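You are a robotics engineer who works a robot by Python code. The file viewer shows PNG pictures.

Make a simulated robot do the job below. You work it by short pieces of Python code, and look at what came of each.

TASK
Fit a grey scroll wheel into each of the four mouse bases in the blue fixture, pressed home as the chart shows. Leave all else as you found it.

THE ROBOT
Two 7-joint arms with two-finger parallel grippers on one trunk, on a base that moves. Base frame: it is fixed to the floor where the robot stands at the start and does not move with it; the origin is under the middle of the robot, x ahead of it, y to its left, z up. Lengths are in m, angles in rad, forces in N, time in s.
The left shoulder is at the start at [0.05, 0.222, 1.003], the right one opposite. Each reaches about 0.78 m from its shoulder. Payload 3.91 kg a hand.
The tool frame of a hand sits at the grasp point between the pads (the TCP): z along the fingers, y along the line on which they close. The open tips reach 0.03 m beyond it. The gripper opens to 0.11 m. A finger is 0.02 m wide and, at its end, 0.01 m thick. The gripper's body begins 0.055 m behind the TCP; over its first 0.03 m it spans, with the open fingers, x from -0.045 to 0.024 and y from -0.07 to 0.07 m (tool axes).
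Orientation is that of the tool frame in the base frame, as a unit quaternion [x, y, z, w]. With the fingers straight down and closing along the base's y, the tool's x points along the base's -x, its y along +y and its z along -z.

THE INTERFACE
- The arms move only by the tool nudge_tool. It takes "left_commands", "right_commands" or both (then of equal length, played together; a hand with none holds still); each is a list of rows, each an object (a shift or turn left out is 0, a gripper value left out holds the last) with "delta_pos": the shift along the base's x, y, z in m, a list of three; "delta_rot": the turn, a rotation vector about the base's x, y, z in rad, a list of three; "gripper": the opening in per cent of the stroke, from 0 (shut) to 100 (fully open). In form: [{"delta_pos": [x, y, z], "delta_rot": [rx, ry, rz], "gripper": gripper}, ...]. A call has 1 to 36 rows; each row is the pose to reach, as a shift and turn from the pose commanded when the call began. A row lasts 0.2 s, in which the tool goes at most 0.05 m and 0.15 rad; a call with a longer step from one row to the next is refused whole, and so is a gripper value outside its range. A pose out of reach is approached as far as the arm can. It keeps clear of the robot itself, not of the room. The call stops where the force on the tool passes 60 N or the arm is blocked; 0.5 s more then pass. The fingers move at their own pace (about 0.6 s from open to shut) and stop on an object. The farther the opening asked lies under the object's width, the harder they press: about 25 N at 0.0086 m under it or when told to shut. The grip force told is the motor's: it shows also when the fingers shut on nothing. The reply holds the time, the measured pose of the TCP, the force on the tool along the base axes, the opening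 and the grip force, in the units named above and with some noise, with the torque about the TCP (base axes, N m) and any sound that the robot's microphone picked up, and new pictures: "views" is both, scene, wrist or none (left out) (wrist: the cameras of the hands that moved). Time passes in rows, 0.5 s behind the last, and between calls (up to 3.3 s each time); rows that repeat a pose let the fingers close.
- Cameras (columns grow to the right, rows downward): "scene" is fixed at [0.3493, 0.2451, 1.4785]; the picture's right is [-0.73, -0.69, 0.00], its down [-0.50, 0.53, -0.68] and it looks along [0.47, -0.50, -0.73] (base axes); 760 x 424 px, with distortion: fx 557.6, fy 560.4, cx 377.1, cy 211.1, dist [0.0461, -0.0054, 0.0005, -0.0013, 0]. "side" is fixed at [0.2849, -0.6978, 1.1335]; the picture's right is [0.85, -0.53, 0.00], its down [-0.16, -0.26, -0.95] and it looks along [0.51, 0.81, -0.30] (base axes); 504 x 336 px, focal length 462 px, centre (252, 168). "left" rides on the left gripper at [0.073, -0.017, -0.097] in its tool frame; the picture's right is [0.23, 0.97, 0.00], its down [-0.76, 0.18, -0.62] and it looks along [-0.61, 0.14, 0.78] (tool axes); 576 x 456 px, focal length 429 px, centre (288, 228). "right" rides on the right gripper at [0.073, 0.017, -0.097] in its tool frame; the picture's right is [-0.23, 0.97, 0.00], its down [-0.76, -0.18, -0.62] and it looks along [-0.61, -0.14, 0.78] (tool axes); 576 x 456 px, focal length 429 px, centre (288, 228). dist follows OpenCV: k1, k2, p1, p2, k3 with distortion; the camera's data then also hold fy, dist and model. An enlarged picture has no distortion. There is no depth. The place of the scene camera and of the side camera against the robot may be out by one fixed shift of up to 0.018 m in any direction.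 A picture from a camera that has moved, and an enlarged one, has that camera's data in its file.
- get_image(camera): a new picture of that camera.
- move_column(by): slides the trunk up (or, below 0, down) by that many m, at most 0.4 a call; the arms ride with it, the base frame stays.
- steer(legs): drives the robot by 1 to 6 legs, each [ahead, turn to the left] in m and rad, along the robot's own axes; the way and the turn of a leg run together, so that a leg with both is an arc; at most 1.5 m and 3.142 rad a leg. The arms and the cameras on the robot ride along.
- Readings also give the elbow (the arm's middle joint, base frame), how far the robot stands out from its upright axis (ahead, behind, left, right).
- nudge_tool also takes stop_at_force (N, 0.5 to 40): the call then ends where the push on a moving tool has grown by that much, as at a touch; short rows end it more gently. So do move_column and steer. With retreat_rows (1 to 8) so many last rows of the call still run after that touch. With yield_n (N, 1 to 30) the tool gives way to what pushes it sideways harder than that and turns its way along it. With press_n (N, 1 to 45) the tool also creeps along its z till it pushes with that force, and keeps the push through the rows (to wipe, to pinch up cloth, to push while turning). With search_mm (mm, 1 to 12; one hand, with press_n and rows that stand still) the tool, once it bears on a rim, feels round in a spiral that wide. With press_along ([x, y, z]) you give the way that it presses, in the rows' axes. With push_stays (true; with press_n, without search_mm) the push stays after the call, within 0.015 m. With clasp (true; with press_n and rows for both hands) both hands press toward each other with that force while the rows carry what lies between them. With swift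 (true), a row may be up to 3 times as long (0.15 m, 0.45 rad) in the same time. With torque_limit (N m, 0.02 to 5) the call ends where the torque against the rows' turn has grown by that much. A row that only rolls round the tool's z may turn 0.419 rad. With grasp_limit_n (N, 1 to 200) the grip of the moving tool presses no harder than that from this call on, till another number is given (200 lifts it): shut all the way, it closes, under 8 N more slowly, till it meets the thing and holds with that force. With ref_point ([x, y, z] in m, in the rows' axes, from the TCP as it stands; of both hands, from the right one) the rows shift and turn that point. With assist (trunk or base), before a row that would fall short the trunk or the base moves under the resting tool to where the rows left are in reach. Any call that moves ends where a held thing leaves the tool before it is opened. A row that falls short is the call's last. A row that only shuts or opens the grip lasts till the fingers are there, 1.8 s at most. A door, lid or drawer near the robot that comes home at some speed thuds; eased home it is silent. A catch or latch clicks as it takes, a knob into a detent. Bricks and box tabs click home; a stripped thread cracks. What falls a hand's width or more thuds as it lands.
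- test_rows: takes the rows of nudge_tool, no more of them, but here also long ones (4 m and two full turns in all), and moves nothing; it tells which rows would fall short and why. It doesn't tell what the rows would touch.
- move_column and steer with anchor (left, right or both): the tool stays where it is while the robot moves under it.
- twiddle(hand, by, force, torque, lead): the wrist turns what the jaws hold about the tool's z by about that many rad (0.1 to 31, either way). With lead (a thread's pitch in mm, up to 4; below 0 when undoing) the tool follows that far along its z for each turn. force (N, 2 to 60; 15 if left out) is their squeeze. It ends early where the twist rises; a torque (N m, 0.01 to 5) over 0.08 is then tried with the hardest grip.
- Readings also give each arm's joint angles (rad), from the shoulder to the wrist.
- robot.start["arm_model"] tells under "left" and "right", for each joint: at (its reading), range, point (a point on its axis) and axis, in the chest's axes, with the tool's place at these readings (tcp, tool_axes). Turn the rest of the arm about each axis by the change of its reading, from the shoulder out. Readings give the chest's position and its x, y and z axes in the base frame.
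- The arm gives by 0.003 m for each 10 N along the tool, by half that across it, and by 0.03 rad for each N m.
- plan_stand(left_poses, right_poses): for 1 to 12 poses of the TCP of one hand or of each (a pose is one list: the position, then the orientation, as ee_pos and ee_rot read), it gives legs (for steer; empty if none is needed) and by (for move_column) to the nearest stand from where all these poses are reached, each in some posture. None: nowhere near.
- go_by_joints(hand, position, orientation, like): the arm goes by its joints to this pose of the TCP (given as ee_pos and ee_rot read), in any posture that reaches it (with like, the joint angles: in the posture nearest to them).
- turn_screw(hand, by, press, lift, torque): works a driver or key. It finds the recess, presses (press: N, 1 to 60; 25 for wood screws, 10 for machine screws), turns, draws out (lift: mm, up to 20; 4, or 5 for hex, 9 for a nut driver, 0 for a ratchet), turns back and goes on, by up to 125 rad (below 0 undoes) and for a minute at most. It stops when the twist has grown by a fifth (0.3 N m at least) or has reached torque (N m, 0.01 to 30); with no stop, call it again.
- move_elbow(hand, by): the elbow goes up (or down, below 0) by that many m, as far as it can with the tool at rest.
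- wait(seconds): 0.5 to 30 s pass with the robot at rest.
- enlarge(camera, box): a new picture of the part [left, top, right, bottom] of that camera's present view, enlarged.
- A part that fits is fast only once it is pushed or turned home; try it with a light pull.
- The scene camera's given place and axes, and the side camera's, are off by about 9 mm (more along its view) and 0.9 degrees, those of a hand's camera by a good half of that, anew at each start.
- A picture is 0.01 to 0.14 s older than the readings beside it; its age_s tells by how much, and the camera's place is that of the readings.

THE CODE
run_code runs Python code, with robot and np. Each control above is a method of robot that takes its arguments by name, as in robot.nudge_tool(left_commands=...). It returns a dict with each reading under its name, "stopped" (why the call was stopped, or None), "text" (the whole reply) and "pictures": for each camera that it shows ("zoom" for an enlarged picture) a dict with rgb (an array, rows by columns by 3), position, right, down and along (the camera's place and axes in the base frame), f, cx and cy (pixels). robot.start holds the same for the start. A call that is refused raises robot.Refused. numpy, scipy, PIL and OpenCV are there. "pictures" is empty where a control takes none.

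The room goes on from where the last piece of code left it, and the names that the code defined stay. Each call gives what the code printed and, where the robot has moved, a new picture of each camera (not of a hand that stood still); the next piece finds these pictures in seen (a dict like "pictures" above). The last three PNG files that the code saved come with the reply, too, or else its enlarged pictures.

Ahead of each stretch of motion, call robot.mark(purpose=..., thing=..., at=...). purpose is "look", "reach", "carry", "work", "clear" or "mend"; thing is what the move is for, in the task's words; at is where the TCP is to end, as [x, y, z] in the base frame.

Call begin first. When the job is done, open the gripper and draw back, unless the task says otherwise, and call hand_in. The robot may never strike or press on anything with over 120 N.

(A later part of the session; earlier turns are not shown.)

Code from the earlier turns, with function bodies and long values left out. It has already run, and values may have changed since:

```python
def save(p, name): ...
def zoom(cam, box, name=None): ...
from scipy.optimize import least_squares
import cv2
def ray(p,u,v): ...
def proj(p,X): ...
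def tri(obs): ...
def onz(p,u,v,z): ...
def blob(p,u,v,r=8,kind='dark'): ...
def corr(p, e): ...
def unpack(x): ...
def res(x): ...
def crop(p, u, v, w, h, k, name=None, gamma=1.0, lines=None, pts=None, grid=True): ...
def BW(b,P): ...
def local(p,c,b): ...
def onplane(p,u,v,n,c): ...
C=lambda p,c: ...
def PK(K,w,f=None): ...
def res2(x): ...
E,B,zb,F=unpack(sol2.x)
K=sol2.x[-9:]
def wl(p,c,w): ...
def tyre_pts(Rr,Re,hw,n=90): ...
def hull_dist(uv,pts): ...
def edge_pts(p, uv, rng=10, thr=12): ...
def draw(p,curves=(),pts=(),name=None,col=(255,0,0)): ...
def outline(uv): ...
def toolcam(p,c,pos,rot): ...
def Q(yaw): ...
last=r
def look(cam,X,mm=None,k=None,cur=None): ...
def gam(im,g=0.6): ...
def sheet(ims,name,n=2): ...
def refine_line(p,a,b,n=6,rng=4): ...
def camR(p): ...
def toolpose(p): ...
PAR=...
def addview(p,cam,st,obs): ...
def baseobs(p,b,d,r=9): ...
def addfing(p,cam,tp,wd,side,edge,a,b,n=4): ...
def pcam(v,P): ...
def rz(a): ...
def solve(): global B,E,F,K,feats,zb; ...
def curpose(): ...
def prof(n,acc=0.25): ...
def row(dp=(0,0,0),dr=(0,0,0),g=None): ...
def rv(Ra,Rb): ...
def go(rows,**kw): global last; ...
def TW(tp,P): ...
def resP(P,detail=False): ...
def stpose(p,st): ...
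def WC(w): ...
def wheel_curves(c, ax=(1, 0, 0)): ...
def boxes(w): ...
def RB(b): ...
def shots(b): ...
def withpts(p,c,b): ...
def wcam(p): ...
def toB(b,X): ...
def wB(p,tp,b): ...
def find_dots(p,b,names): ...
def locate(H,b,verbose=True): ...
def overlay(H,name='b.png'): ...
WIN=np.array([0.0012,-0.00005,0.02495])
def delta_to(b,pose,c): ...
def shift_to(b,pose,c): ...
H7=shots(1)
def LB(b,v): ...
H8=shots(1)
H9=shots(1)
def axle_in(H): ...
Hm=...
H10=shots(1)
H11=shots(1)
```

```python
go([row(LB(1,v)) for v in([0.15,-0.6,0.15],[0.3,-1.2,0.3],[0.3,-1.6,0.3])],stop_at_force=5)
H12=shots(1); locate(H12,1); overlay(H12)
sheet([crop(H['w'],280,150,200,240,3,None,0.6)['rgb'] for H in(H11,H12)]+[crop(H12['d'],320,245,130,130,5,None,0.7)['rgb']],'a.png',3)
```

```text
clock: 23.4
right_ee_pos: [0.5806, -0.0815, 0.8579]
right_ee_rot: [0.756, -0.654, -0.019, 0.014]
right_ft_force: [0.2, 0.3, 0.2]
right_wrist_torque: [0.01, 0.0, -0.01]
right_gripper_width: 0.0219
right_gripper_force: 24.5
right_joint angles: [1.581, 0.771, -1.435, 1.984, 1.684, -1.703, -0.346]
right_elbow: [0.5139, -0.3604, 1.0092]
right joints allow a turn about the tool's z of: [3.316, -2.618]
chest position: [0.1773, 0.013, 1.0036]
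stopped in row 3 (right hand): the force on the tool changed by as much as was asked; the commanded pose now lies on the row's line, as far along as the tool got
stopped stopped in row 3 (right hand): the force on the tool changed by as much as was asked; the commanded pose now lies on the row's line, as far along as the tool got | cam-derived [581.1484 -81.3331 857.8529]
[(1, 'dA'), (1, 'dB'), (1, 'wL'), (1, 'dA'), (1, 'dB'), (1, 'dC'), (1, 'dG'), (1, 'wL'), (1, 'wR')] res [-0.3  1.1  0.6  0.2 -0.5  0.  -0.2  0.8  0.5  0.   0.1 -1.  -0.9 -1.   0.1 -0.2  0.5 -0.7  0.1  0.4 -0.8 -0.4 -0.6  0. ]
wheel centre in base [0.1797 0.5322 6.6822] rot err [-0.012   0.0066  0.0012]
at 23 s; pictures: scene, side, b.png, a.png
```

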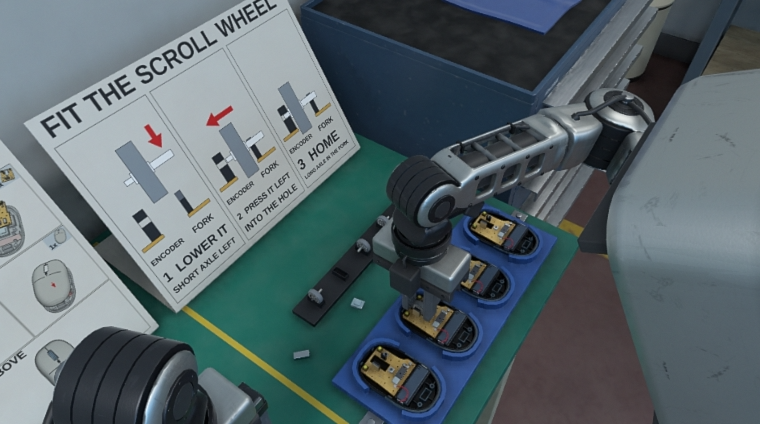

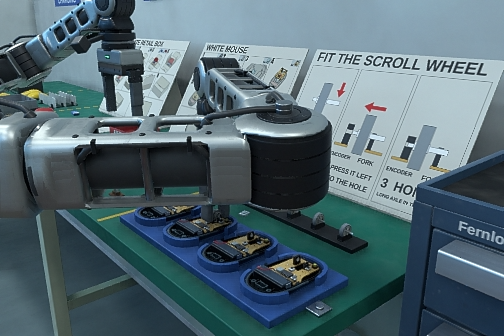

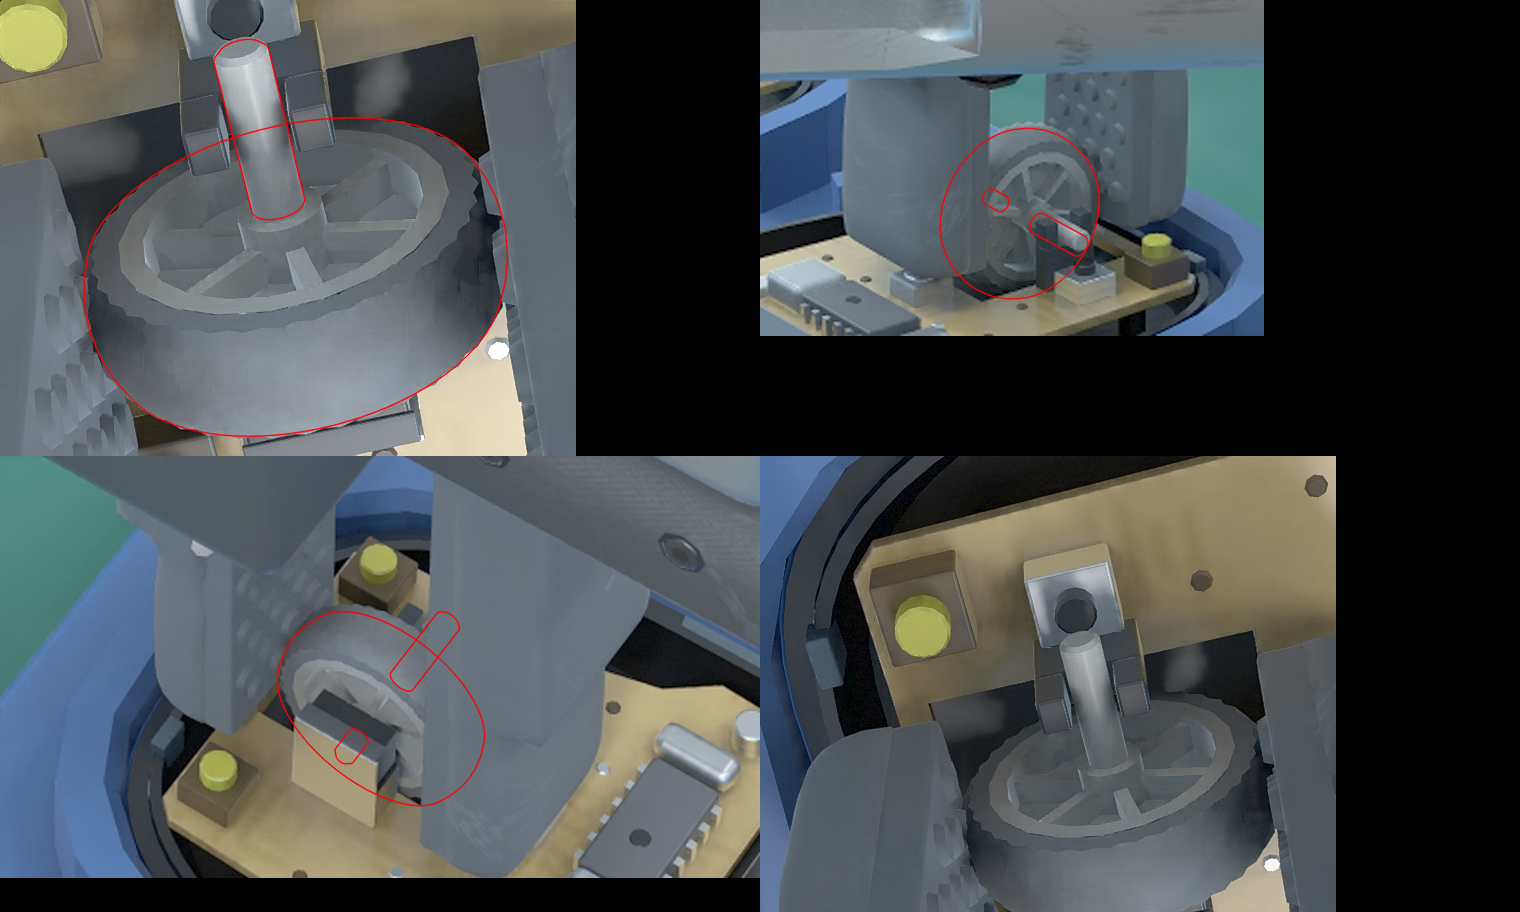

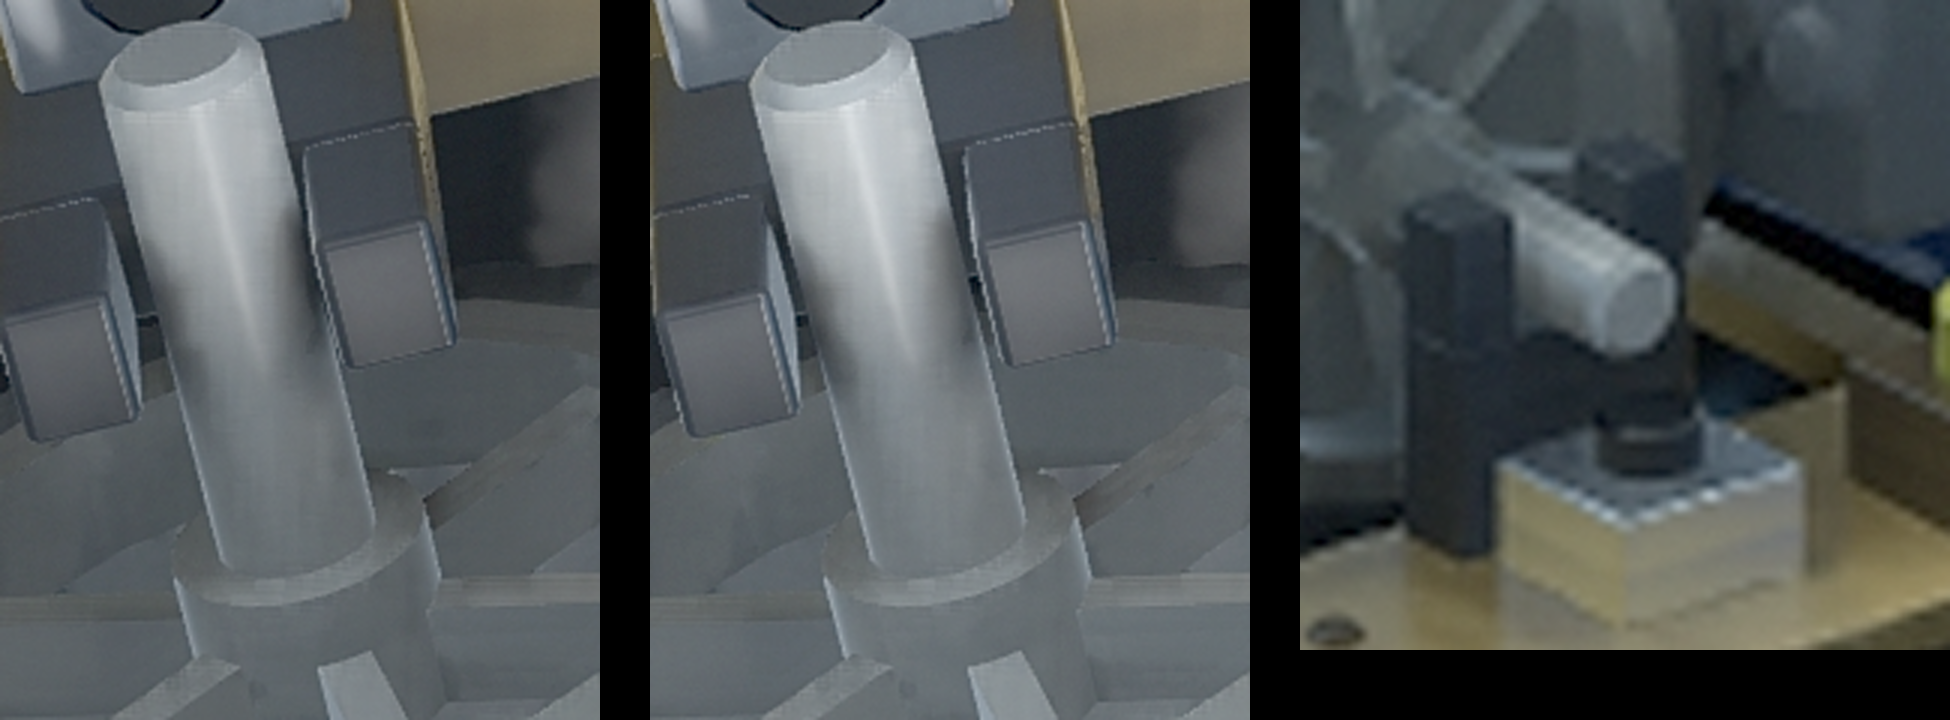

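```python
from scipy.interpolate import PchipInterpolator
def hop(Dv,up,n=8,g=None,first=0.007,clear=0.018,down=0.016):
    # straight up, an arc across, straight down
    rows=[row([0,0,first],g=g),row([0,0,clear],g=g)]
    for i in range(1,n+1):
        t=i/n; s=0.5-0.5*np.cos(np.pi*t)
        rows.append(row([Dv[0]*s,Dv[1]*s,clear+(Dv[2]+down-clear)*t+up*np.sin(np.pi*t)],g=g))
    rows+=[row(Dv+[0,0,down*0.4],g=g),row(Dv,g=g)]
    return rows
def release(b):
    robot.mark(purpose='clear',thing='grey scroll wheel',at=[float(v) for v in BW(b,[0.1,0.4,7.4])-RB(b)@WIN+[0,0,0.018]])
    go([row(g=29),row([0,0,0.007],g=31),row([0,0,0.018],g=33)])
def reach(frm,w,n=8):
    tgt=WC(w)-RB(1)@WIN
    robot.mark(purpose='reach',thing='grey scroll wheel',at=[float(v) for v in tgt])
    go(hop(tgt+[0,0,0.002]-frm,0.018,n,clear=0,down=0.017)[2:])
release(1)
sheet([gam(p['rgb']) for p in(look('right',BW(1,[0,-2,7]),k=4),look('side',BW(1,[0,0,10]),k=12),look('scene',BW(1,[0,0,10]),k=13))],'a.png')
```

```text
clock: 25.3
right_ee_pos: [0.5823, -0.0796, 0.8731]
right_ee_rot: [0.757, -0.653, -0.02, 0.019]
right_ft_force: [0.3, 0.0, -0.5]
right_wrist_torque: [0.0, -0.01, -0.02]
right_gripper_width: 0.0366
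right_gripper_force: 0.2
right_joint angles: [1.609, 0.757, -1.414, 1.963, 1.723, -1.742, -0.344]
right_elbow: [0.5152, -0.3533, 1.0176]
right joints allow a turn about the tool's z of: [3.316, -2.618]
chest position: [0.1773, 0.013, 1.0036]
stopped None | cam-derived [581.064  -81.0209 873.0934]
at 25 s; pictures: scene, right, side, a.png
```

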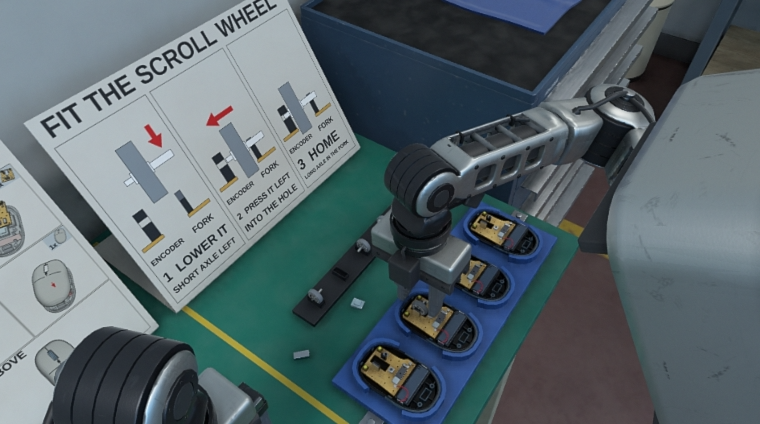

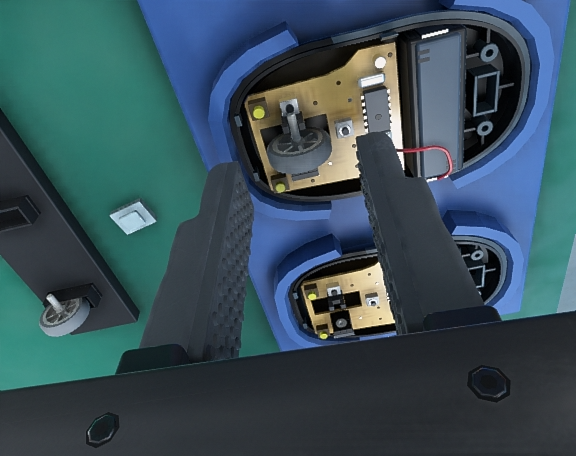

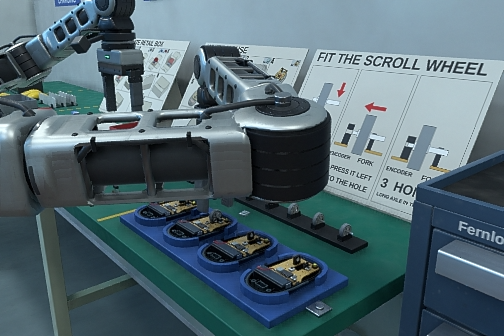

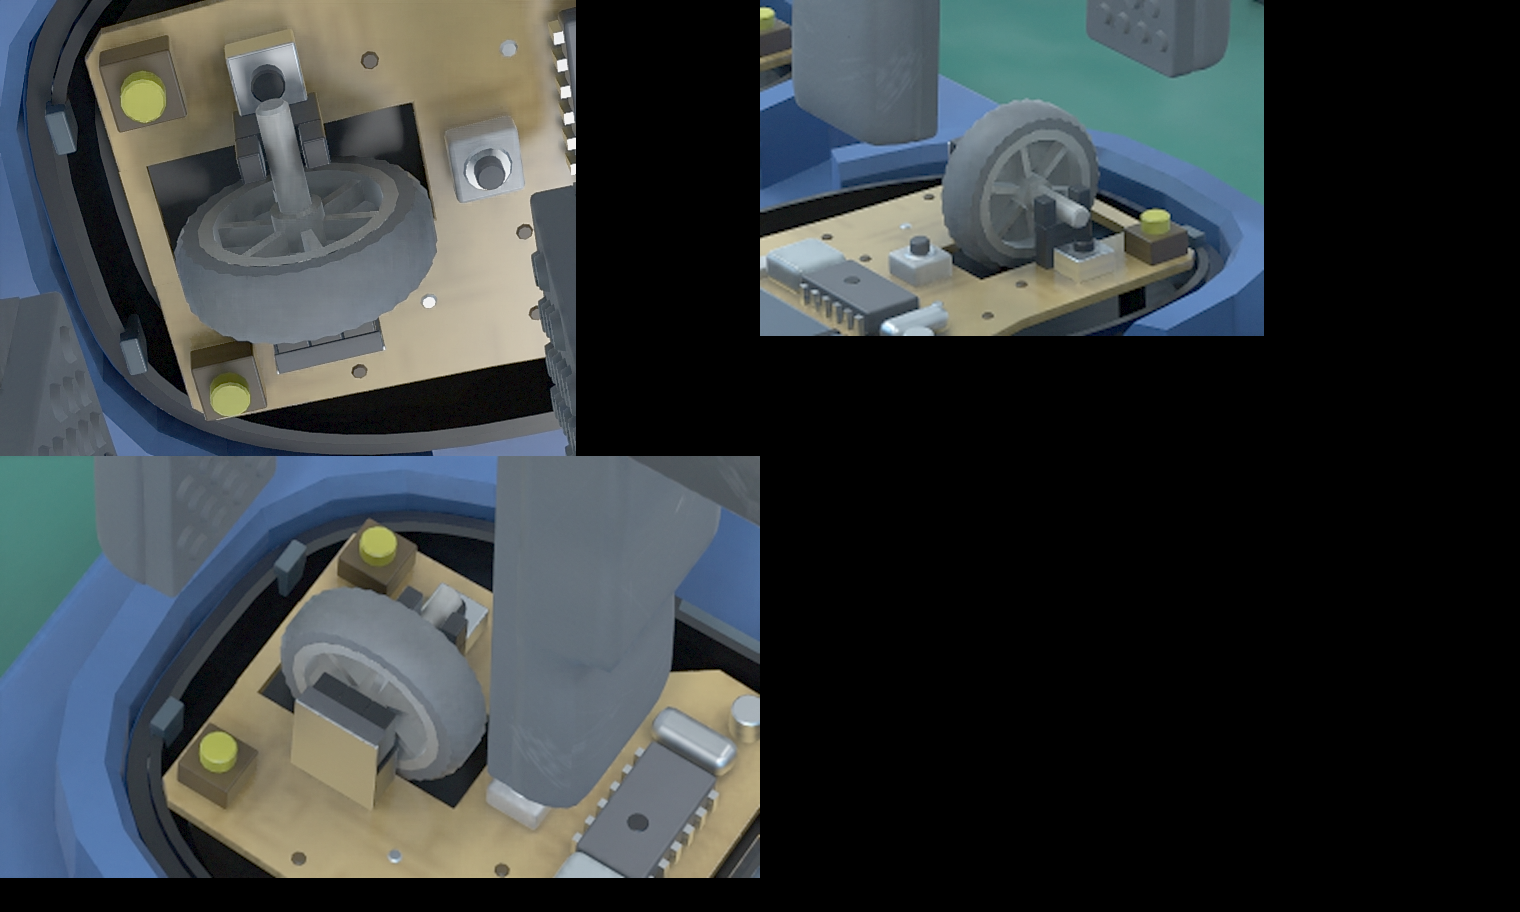

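```python
H13=shots(1); pt,Rt=locate(H13,1)
pw,pd=look('right',BW(1,[0,-2,7]),k=4),look('side',BW(1,[0,0,10]),k=12)
print('long tip',tri([(wB(pw,H13['pose'],1),272.5,105.5),(local(pd,'side',1),323,216.5)]))
print(pt*1000)
reach(pt,0)
def rackshots(w):
    cur=robot.get_image(camera='right')['pictures']['right']
    o=dict(tp=toolpose(cur),w=zoom('right',[240,116,360,211]),d=look('side',WC(w),k=12),s=look('scene',WC(w),k=13))
    return o
G1=rackshots(0)
def rack_overlay(G,w,pose):
    c=pose[1].T@(WC(w)-pose[0])*1000; ax=pose[1].T@rz(K[3])@[0,-1,0]
    print('wheel in tool',c,'axis',ax)
    sheet([draw(dict(rgb=gam(G['w']['rgb'])),[outline(proj(wcam(G['w']),x)) for x in wheel_curves(c,ax)[:2]])]+[draw(dict(rgb=gam(G[k]['rgb'])),[proj(C(G[k],c_),TW(pose,x)) for x in boxes(last['right_gripper_width']*1000+1.28)]) for k,c_ in(('d','side'),('s','scene'))],'a.png')
rack_overlay(G1,0,G1['tp'])
```

```text
[(1, 'dA'), (1, 'dB'), (1, 'wL'), (1, 'dA'), (1, 'dB'), (1, 'dC'), (1, 'dD'), (1, 'wL'), (1, 'wR'), (0, 'dA'), (0, 'wL'), (0, 'wR')] res [-0.9  0.2 -0.2 -0.   0.5 -0.4 -0.5  0.2 -0.1 -0.   0.7 -0.4 -0.3  0.8  0.3 -0.4  0.9  1.2 -0.4  0.  -0.  -0.2  0.2 -0.3  0.7  0.6  0.3 -0.8 -0.2
  0.3]
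wheel centre in base [ 0.8179  0.8515 23.5719] rot err [-0.0067 -0.0022  0.0025]
long tip (array([  0.0156, -13.5421,   7.6362]), [0.1458, 0.1458])
[582.1175 -80.2878 873.4356]
clock: 27.8
right_ee_pos: [0.703, -0.0001, 0.8501]
right_ee_rot: [0.757, -0.653, -0.019, 0.019]
right_ft_force: [0.0, -0.1, -0.2]
right_wrist_torque: [0.0, -0.02, -0.01]
right_gripper_width: 0.0366
right_gripper_force: 0.0
right_joint angles: [1.593, 0.347, -1.478, 1.26, 1.607, -1.7, -0.653]
right_elbow: [0.5561, -0.2406, 1.0101]
right joints allow a turn about the tool's z of: [3.665, -2.269]
chest position: [0.177, 0.0141, 1.0026]
stopped None | cam-derived [702.362    1.4738 851.5138]
wheel in tool [ 1.9266  0.185  27.8156] axis [ 1.     -0.0037 -0.0069]
at 28 s; pictures: scene, right, side, a.png
```

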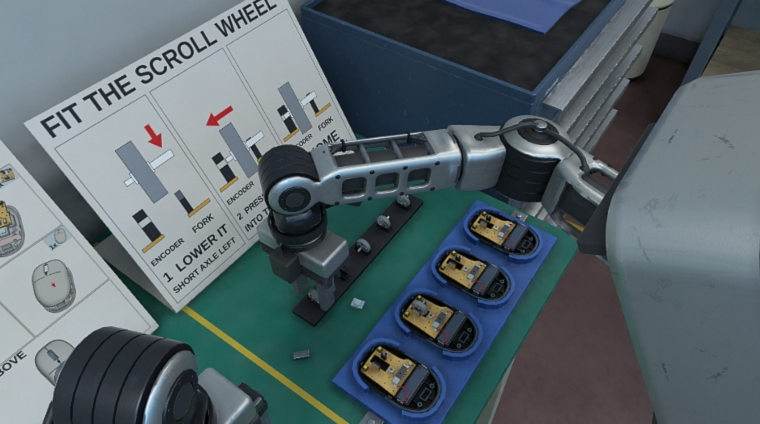

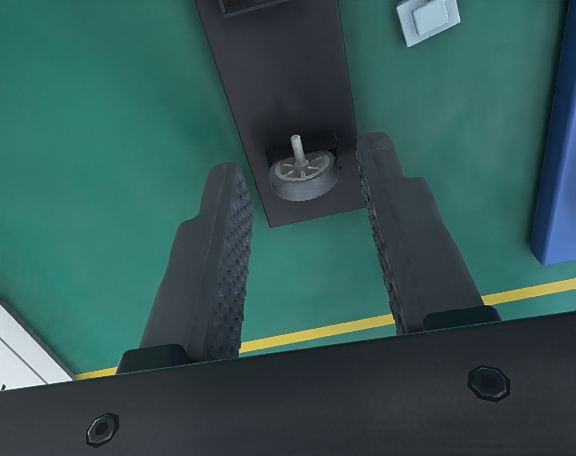

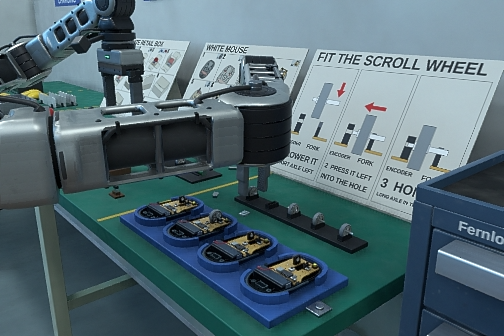

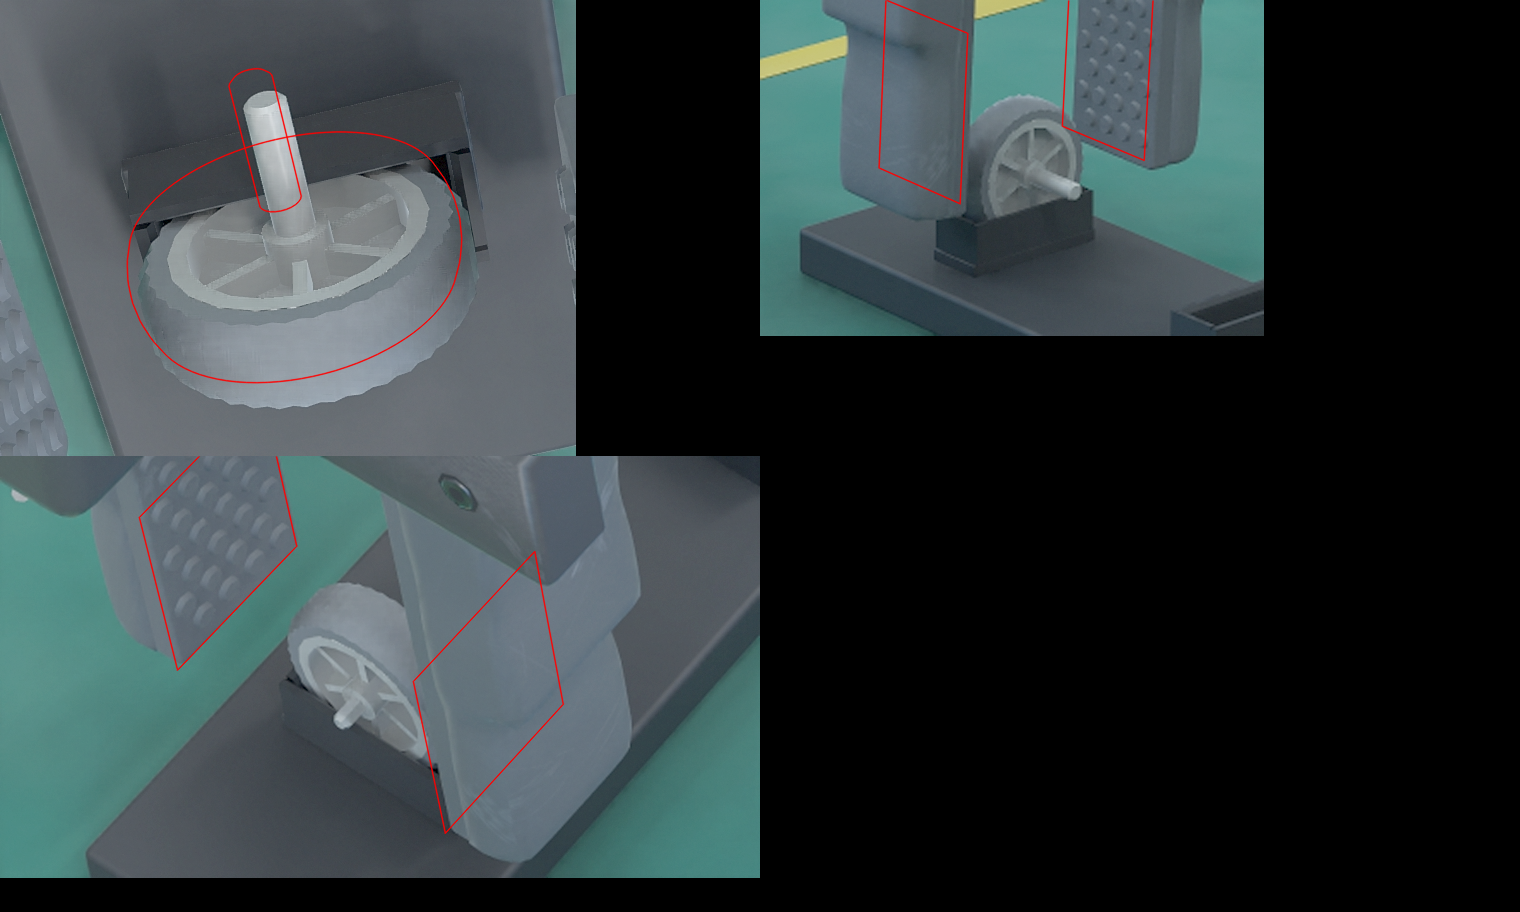

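```python
def rack_fit(G,w,tip,edges):
    p0_,Rt=G['tp']; a,T,rr,off=PAR['fing']; wd=last['right_gripper_width']; q=wcam(G['w'])
    EE=[(C(G[k],{'d':'side','s':'scene'}[k]),side,edge,sx,refine_line(G[k],A,B_,3,rng=3)) for k,side,edge,sx,A,B_ in edges]
    def r(s):
        pt=p0_+s; o=list(proj(q,Rt.T@(PK(K,w)+rz(K[3])@PAR['WL%d'%w]-pt)*1000)-tip)
        for c,side,edge,sx,pts in EE:
            pos=Rt.T@(c['position']-pt); d=np.array([ray(c,*u)[1] for u in pts])@Rt; y=side*(wd/2+rr+off)
            A,t,out={'tip':([0,y,T-rr],[1,0,0],[0,-side,1]),'far':([sx*(a-rr),y,0],[0,0,1],[sx,-side,0]),'near':([sx*(a-rr),y,T-rr],[0,1,0],[sx,0,1])}[edge]
            n=np.cross(d,t); n/=np.linalg.norm(n,axis=1)[:,None]; n*=np.sign(n@out)[:,None]
            o+=list((n@(pos-A)-rr)/0.0002)
        return np.r_[o,s/0.0015]
    s=least_squares(r,np.zeros(3),x_scale=0.001); print(np.round(s.fun,1))
    return p0_+s.x,Rt
pose=rack_fit(G1,0,(264.5,100),[('d',-1,'tip',0,(328,142),(386,166)),('d',-1,'far',-1,(321,10),(315,100)),('s',-1,'tip',0,(186,202),(291,97))])
rack_overlay(G1,0,pose)
print((WC(0)-pose[1]@WIN-pose[0])*1000)
```

```text
[ 0.2  0.2  0.1  0.2  0.1 -0.3 -0.4 -0.3  0.1  0.1  0.   0.5 -0.5 -1.3]
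wheel in tool [ 1.0316  0.9741 25.8696] axis [ 1.     -0.0037 -0.0069]
[-1.0864  0.018  -0.8615]
at 28 s; pictures: a.png
```

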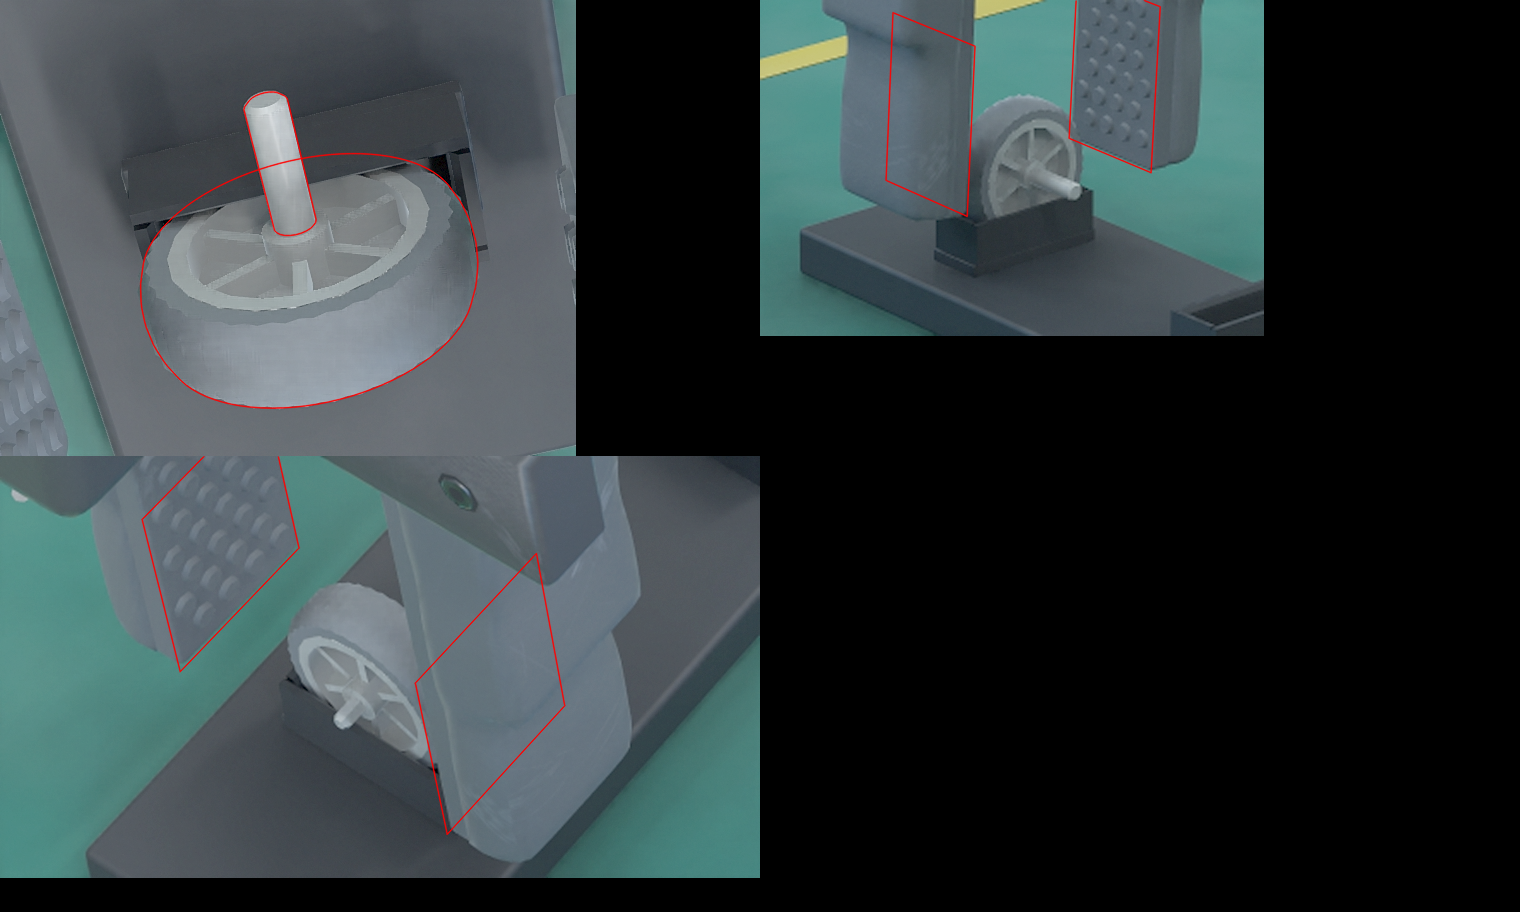

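```python
WIN0=WIN.copy()
def grasp(w,pose):
    D=WC(w)-pose[1]@WIN0-pose[0]
    go([row(D,g=30),row(D,g=24),row(D,g=0)])
    return pose[0]+D,pose[1]
def carry(pose,b,n=8):
    robot.mark(purpose='carry',thing='grey scroll wheel',at=[float(v) for v in BW(b,[0.1,-3.1,7.4])-RB(b)@WIN0])
    go(hop(BW(b,[0.1,-3.0,24.5])-pose[1]@WIN0-pose[0],0.018,n,first=0.004,clear=0.013,down=0.010))
pose=grasp(0,pose)
assert 0.021<last['right_gripper_width']<0.023
carry(pose,0)
H=shots(0); locate(H,0); overlay(H); J1=H
```

```text
clock: 28.6
right_ee_pos: [0.6997, 0.0018, 0.8503]
right_ee_rot: [0.757, -0.653, -0.02, 0.017]
right_ft_force: [0.6, 0.1, 0.9]
right_mean force: [-0.08, 0.31, 0.06]
right_wrist_torque: [0.01, 0.02, -0.03]
right_gripper_width: 0.0215
right_gripper_force: 24.9
right_joint angles: [1.592, 0.351, -1.478, 1.269, 1.607, -1.7, -0.646]
right_elbow: [0.5554, -0.2393, 1.0117]
right joints allow a turn about the tool's z of: [3.665, -2.269]
chest position: [0.177, 0.0141, 1.0026]
stopped None | cam-derived [699.8493   0.4755 850.4378]
clock: 31.4
right_ee_pos: [0.5648, 0.008, 0.875]
right_ee_rot: [0.757, -0.653, -0.02, 0.017]
right_ft_force: [0.7, -0.5, 0.3]
right_wrist_torque: [-0.03, 0.04, 0.01]
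right_gripper_width: 0.0215
right_gripper_force: 24.9
right_joint angles: [1.62, 0.473, -1.424, 1.854, 1.714, -1.723, -0.173]
right_elbow: [0.547, -0.2751, 1.0206]
right joints allow a turn about the tool's z of: [3.142, -2.793]
chest position: [0.179, 0.0131, 1.0034]
stopped None | cam-derived [566.6472   8.4394 875.3629]
[(0, 'dA'), (0, 'dB'), (0, 'dA'), (0, 'dB'), (0, 'dC'), (0, 'dG'), (0, 'wR')] res [-0.5 -0.1  0.1  0.2 -0.2 -0.2  0.3  0.1  0.2  0.3 -0.1 -0.   0.5 -0.3  0.1 -0.8  0.1 -0.2  0.1 -0.3]
wheel centre in base [-1.4218 -4.5767 25.5619] rot err [-0.0071 -0.0017  0.0018]
at 31 s; pictures: scene, right, side, b.png
```

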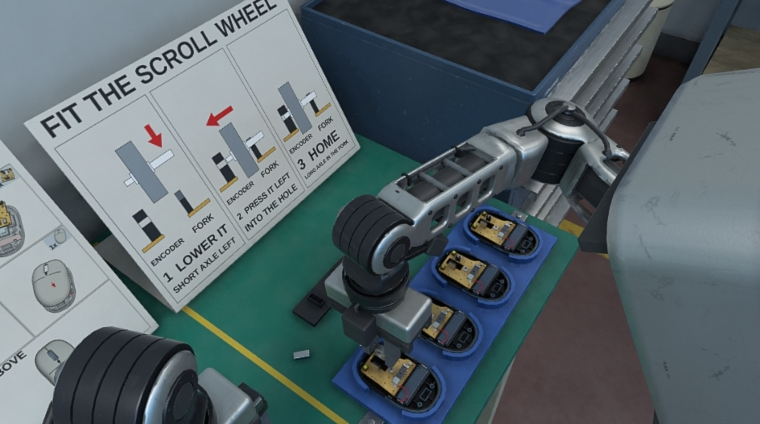

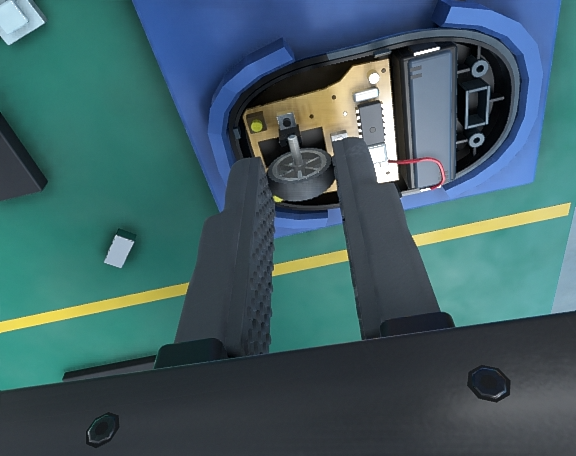

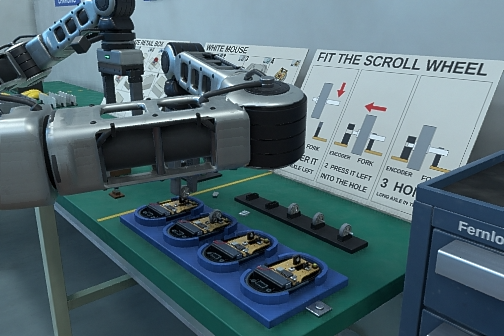

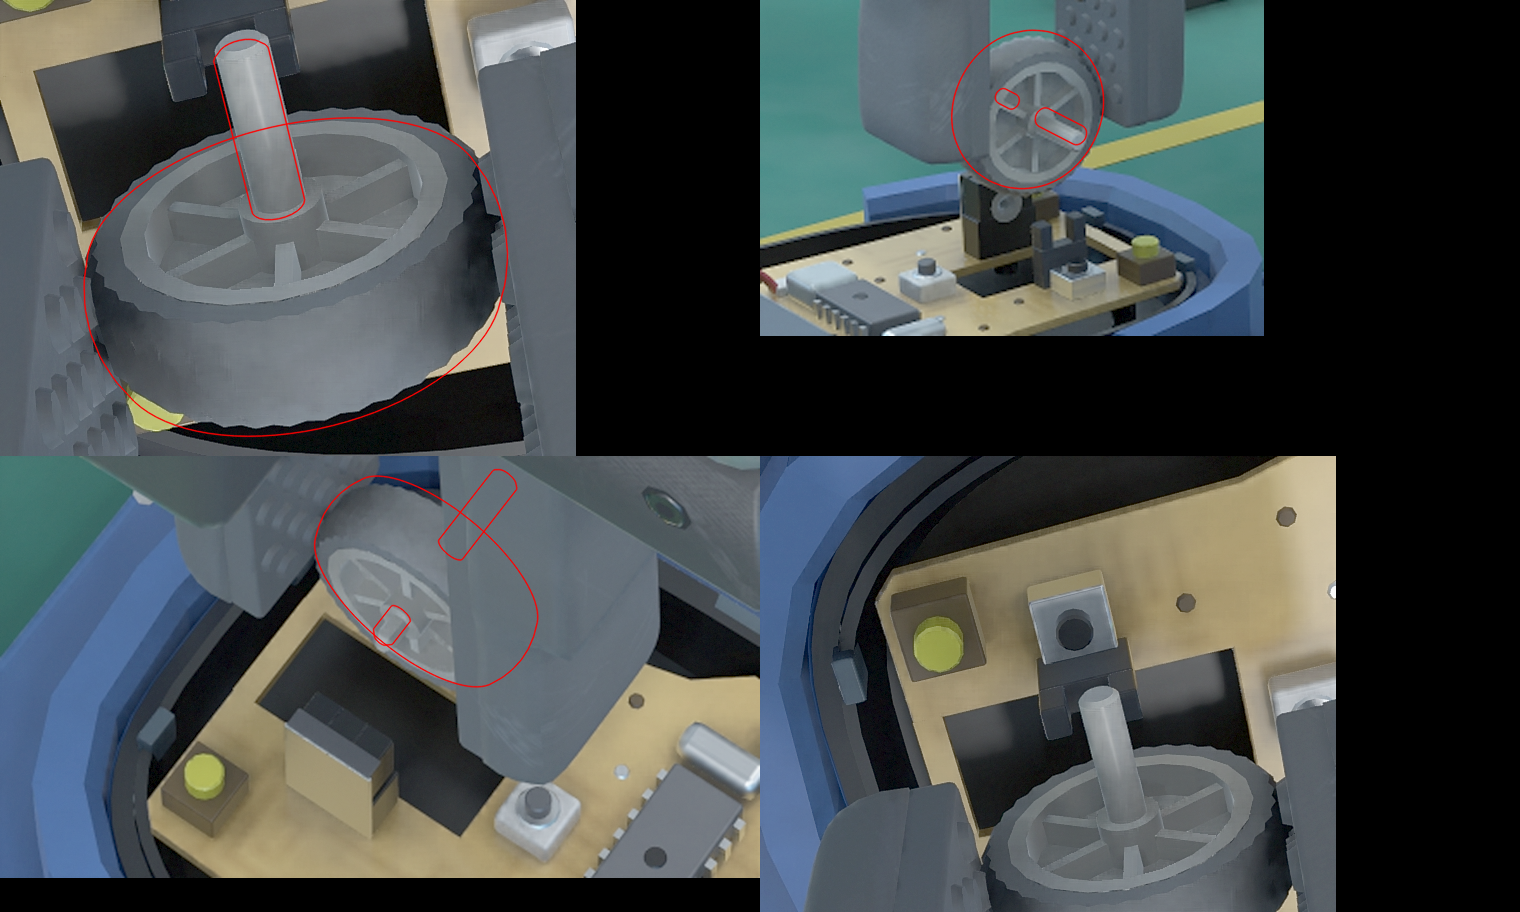

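```python
def tipcrops(H,b):
    cd=crop(H['d'],*proj(C(H['d'],'side'),TW(H['pose'],WIN*1000+[13.5,0,0])),100,100,5,None,0.8)
    cs_=crop(H['s'],*proj(C(H['s'],'scene'),TW(H['pose'],WIN*1000+[-7.5,0,0])),100,100,5,None,0.8)
    cw=crop(H['w'],242,53,100,100,5,None,0.8)
    H['cw'],H['cd'],H['cs']=cw,cd,cs_
    sheet([c['rgb'] for c in(cw,cd,cs_)],'a.png',3)
tipcrops(J1,0)
```

```text
at 31 s; pictures: a.png
```

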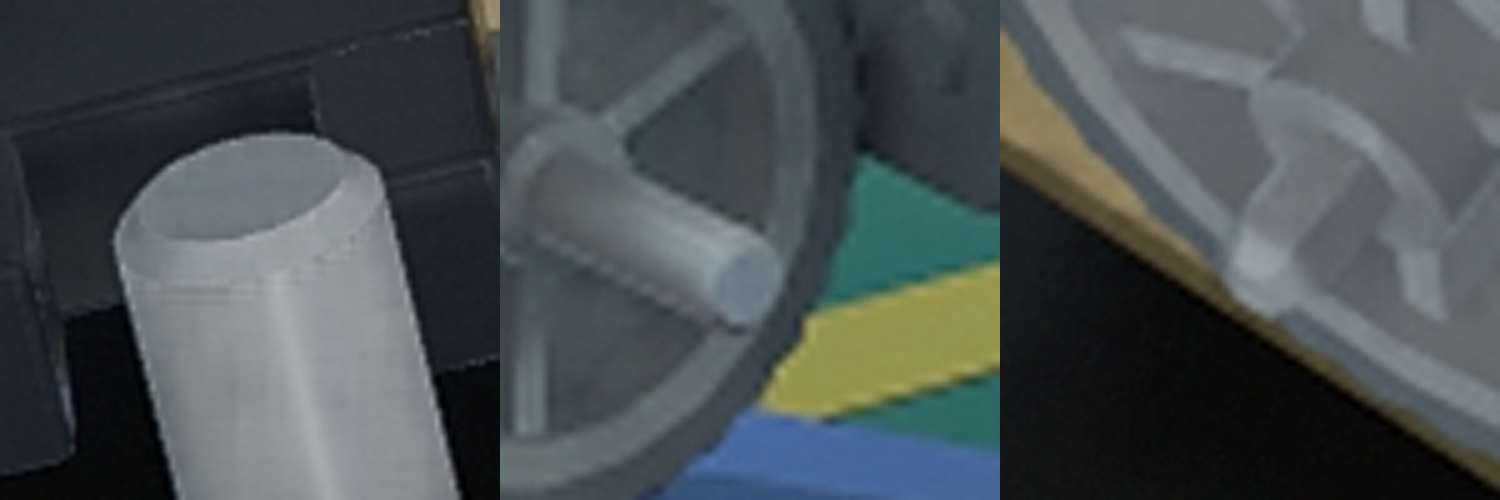

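```python
def centre(H,b,uw,ud=None,us=None):
    ax=rz(B[b,2]).T@H['pose'][1][:,0]
    def sh(q,l): q=dict(q); q['position']=q['position']-ax*l; return q
    obs=[(sh(wB(H['cw'],H['pose'],b),13.45),*uw)]
    if ud: obs.append((sh(local(H['cd'],'side',b),13.45),*ud))
    if us: obs.append((sh(local(H['cs'],'scene',b),-7.35),*us))
    for o in obs[1:]: print(' pair',tri([obs[0],o]))
    X,e=tri(obs); print('centre',X,e,'in tool',H['pose'][1].T@(BW(b,X)-H['pose'][0])*1000,'axis',ax)
    return X
UW=(241,189)
X=centre(J1,0,UW,(248,284),(258,290))
pose=J1['pose']
sheet([draw(dict(rgb=gam(J1[k]['rgb'])),[proj(C(J1[k],c_),TW(pose,x)) for x in boxes(21.5+1.28)]) for k,c_ in(('d','side'),('s','scene'))],'a.png')
```

```text
pair (array([-1.5362, -4.6725, 24.6444]), [0.0379, 0.0379])
 pair (array([-1.5023, -4.4761, 24.179 ]), [0.0187, 0.0187])
centre [-1.5114 -4.4791 24.4599] [0.117, 0.1281, 0.134] in tool [ 1.1104 -0.0198 26.0559] axis [-0.0018 -1.     -0.0071]
at 31 s; pictures: a.png
```

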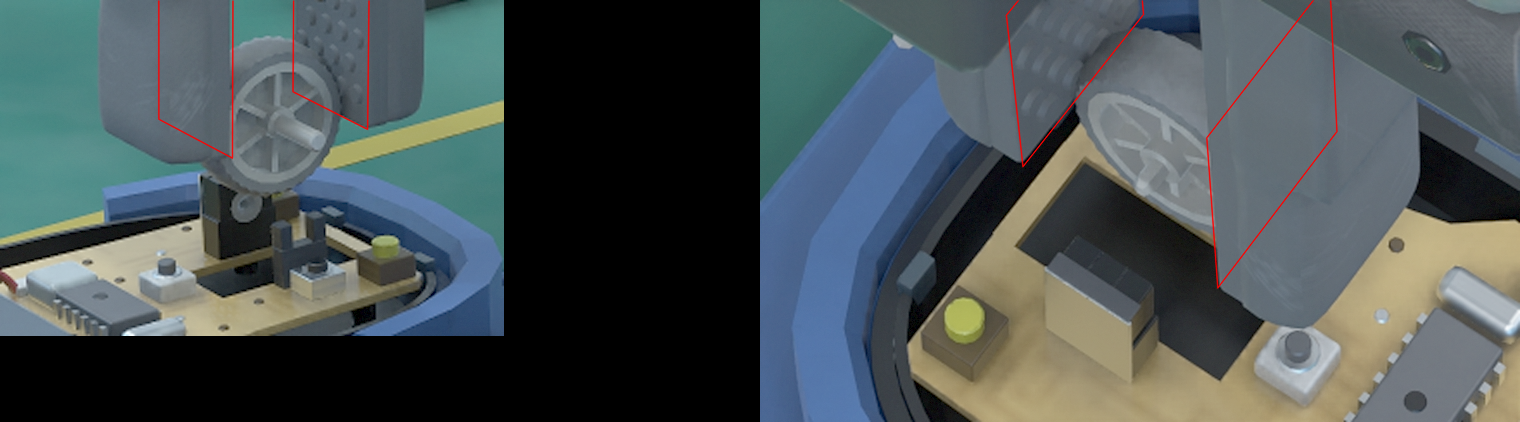

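```python
WIN=np.array([1.2,-0.02,25.9])/1000
D=LB(0,np.array([0.07,-3.0,13.6])-X)
go([row(D*[s**0.5,s**0.5,s]) for s in(0.35,0.75,1)],stop_at_force=5)
J2=shots(0); locate(J2,0); overlay(J2); tipcrops(J2,0)
```

```text
clock: 32.4
right_ee_pos: [0.5684, 0.011, 0.8651]
right_ee_rot: [0.757, -0.653, -0.019, 0.018]
right_ft_force: [0.1, 0.7, 0.1]
right_wrist_torque: [0.02, 0.01, -0.01]
right_gripper_width: 0.0215
right_gripper_force: 25.2
right_joint angles: [1.6, 0.466, -1.438, 1.85, 1.691, -1.709, -0.175]
right_elbow: [0.5482, -0.2753, 1.0158]
right joints allow a turn about the tool's z of: [3.142, -2.793]
chest position: [0.179, 0.0131, 1.0034]
stopped None | cam-derived [568.4239   9.9092 864.9642]
[(0, 'dA'), (0, 'dB'), (0, 'dA'), (0, 'dB'), (0, 'dC'), (0, 'dG'), (0, 'wR')] res [-0.4 -0.4  0.2  0.1 -0.1 -0.2  0.3  0.3  0.2  0.5 -0.1  0.2  0.  -0.4 -0.4 -0.   0.3 -0.   0.2 -0.6]
wheel centre in base [-0.0407 -2.1778 14.5366] rot err [-0.0058 -0.0006  0.0013]
at 32 s; pictures: scene, right, side, b.png, a.png
```

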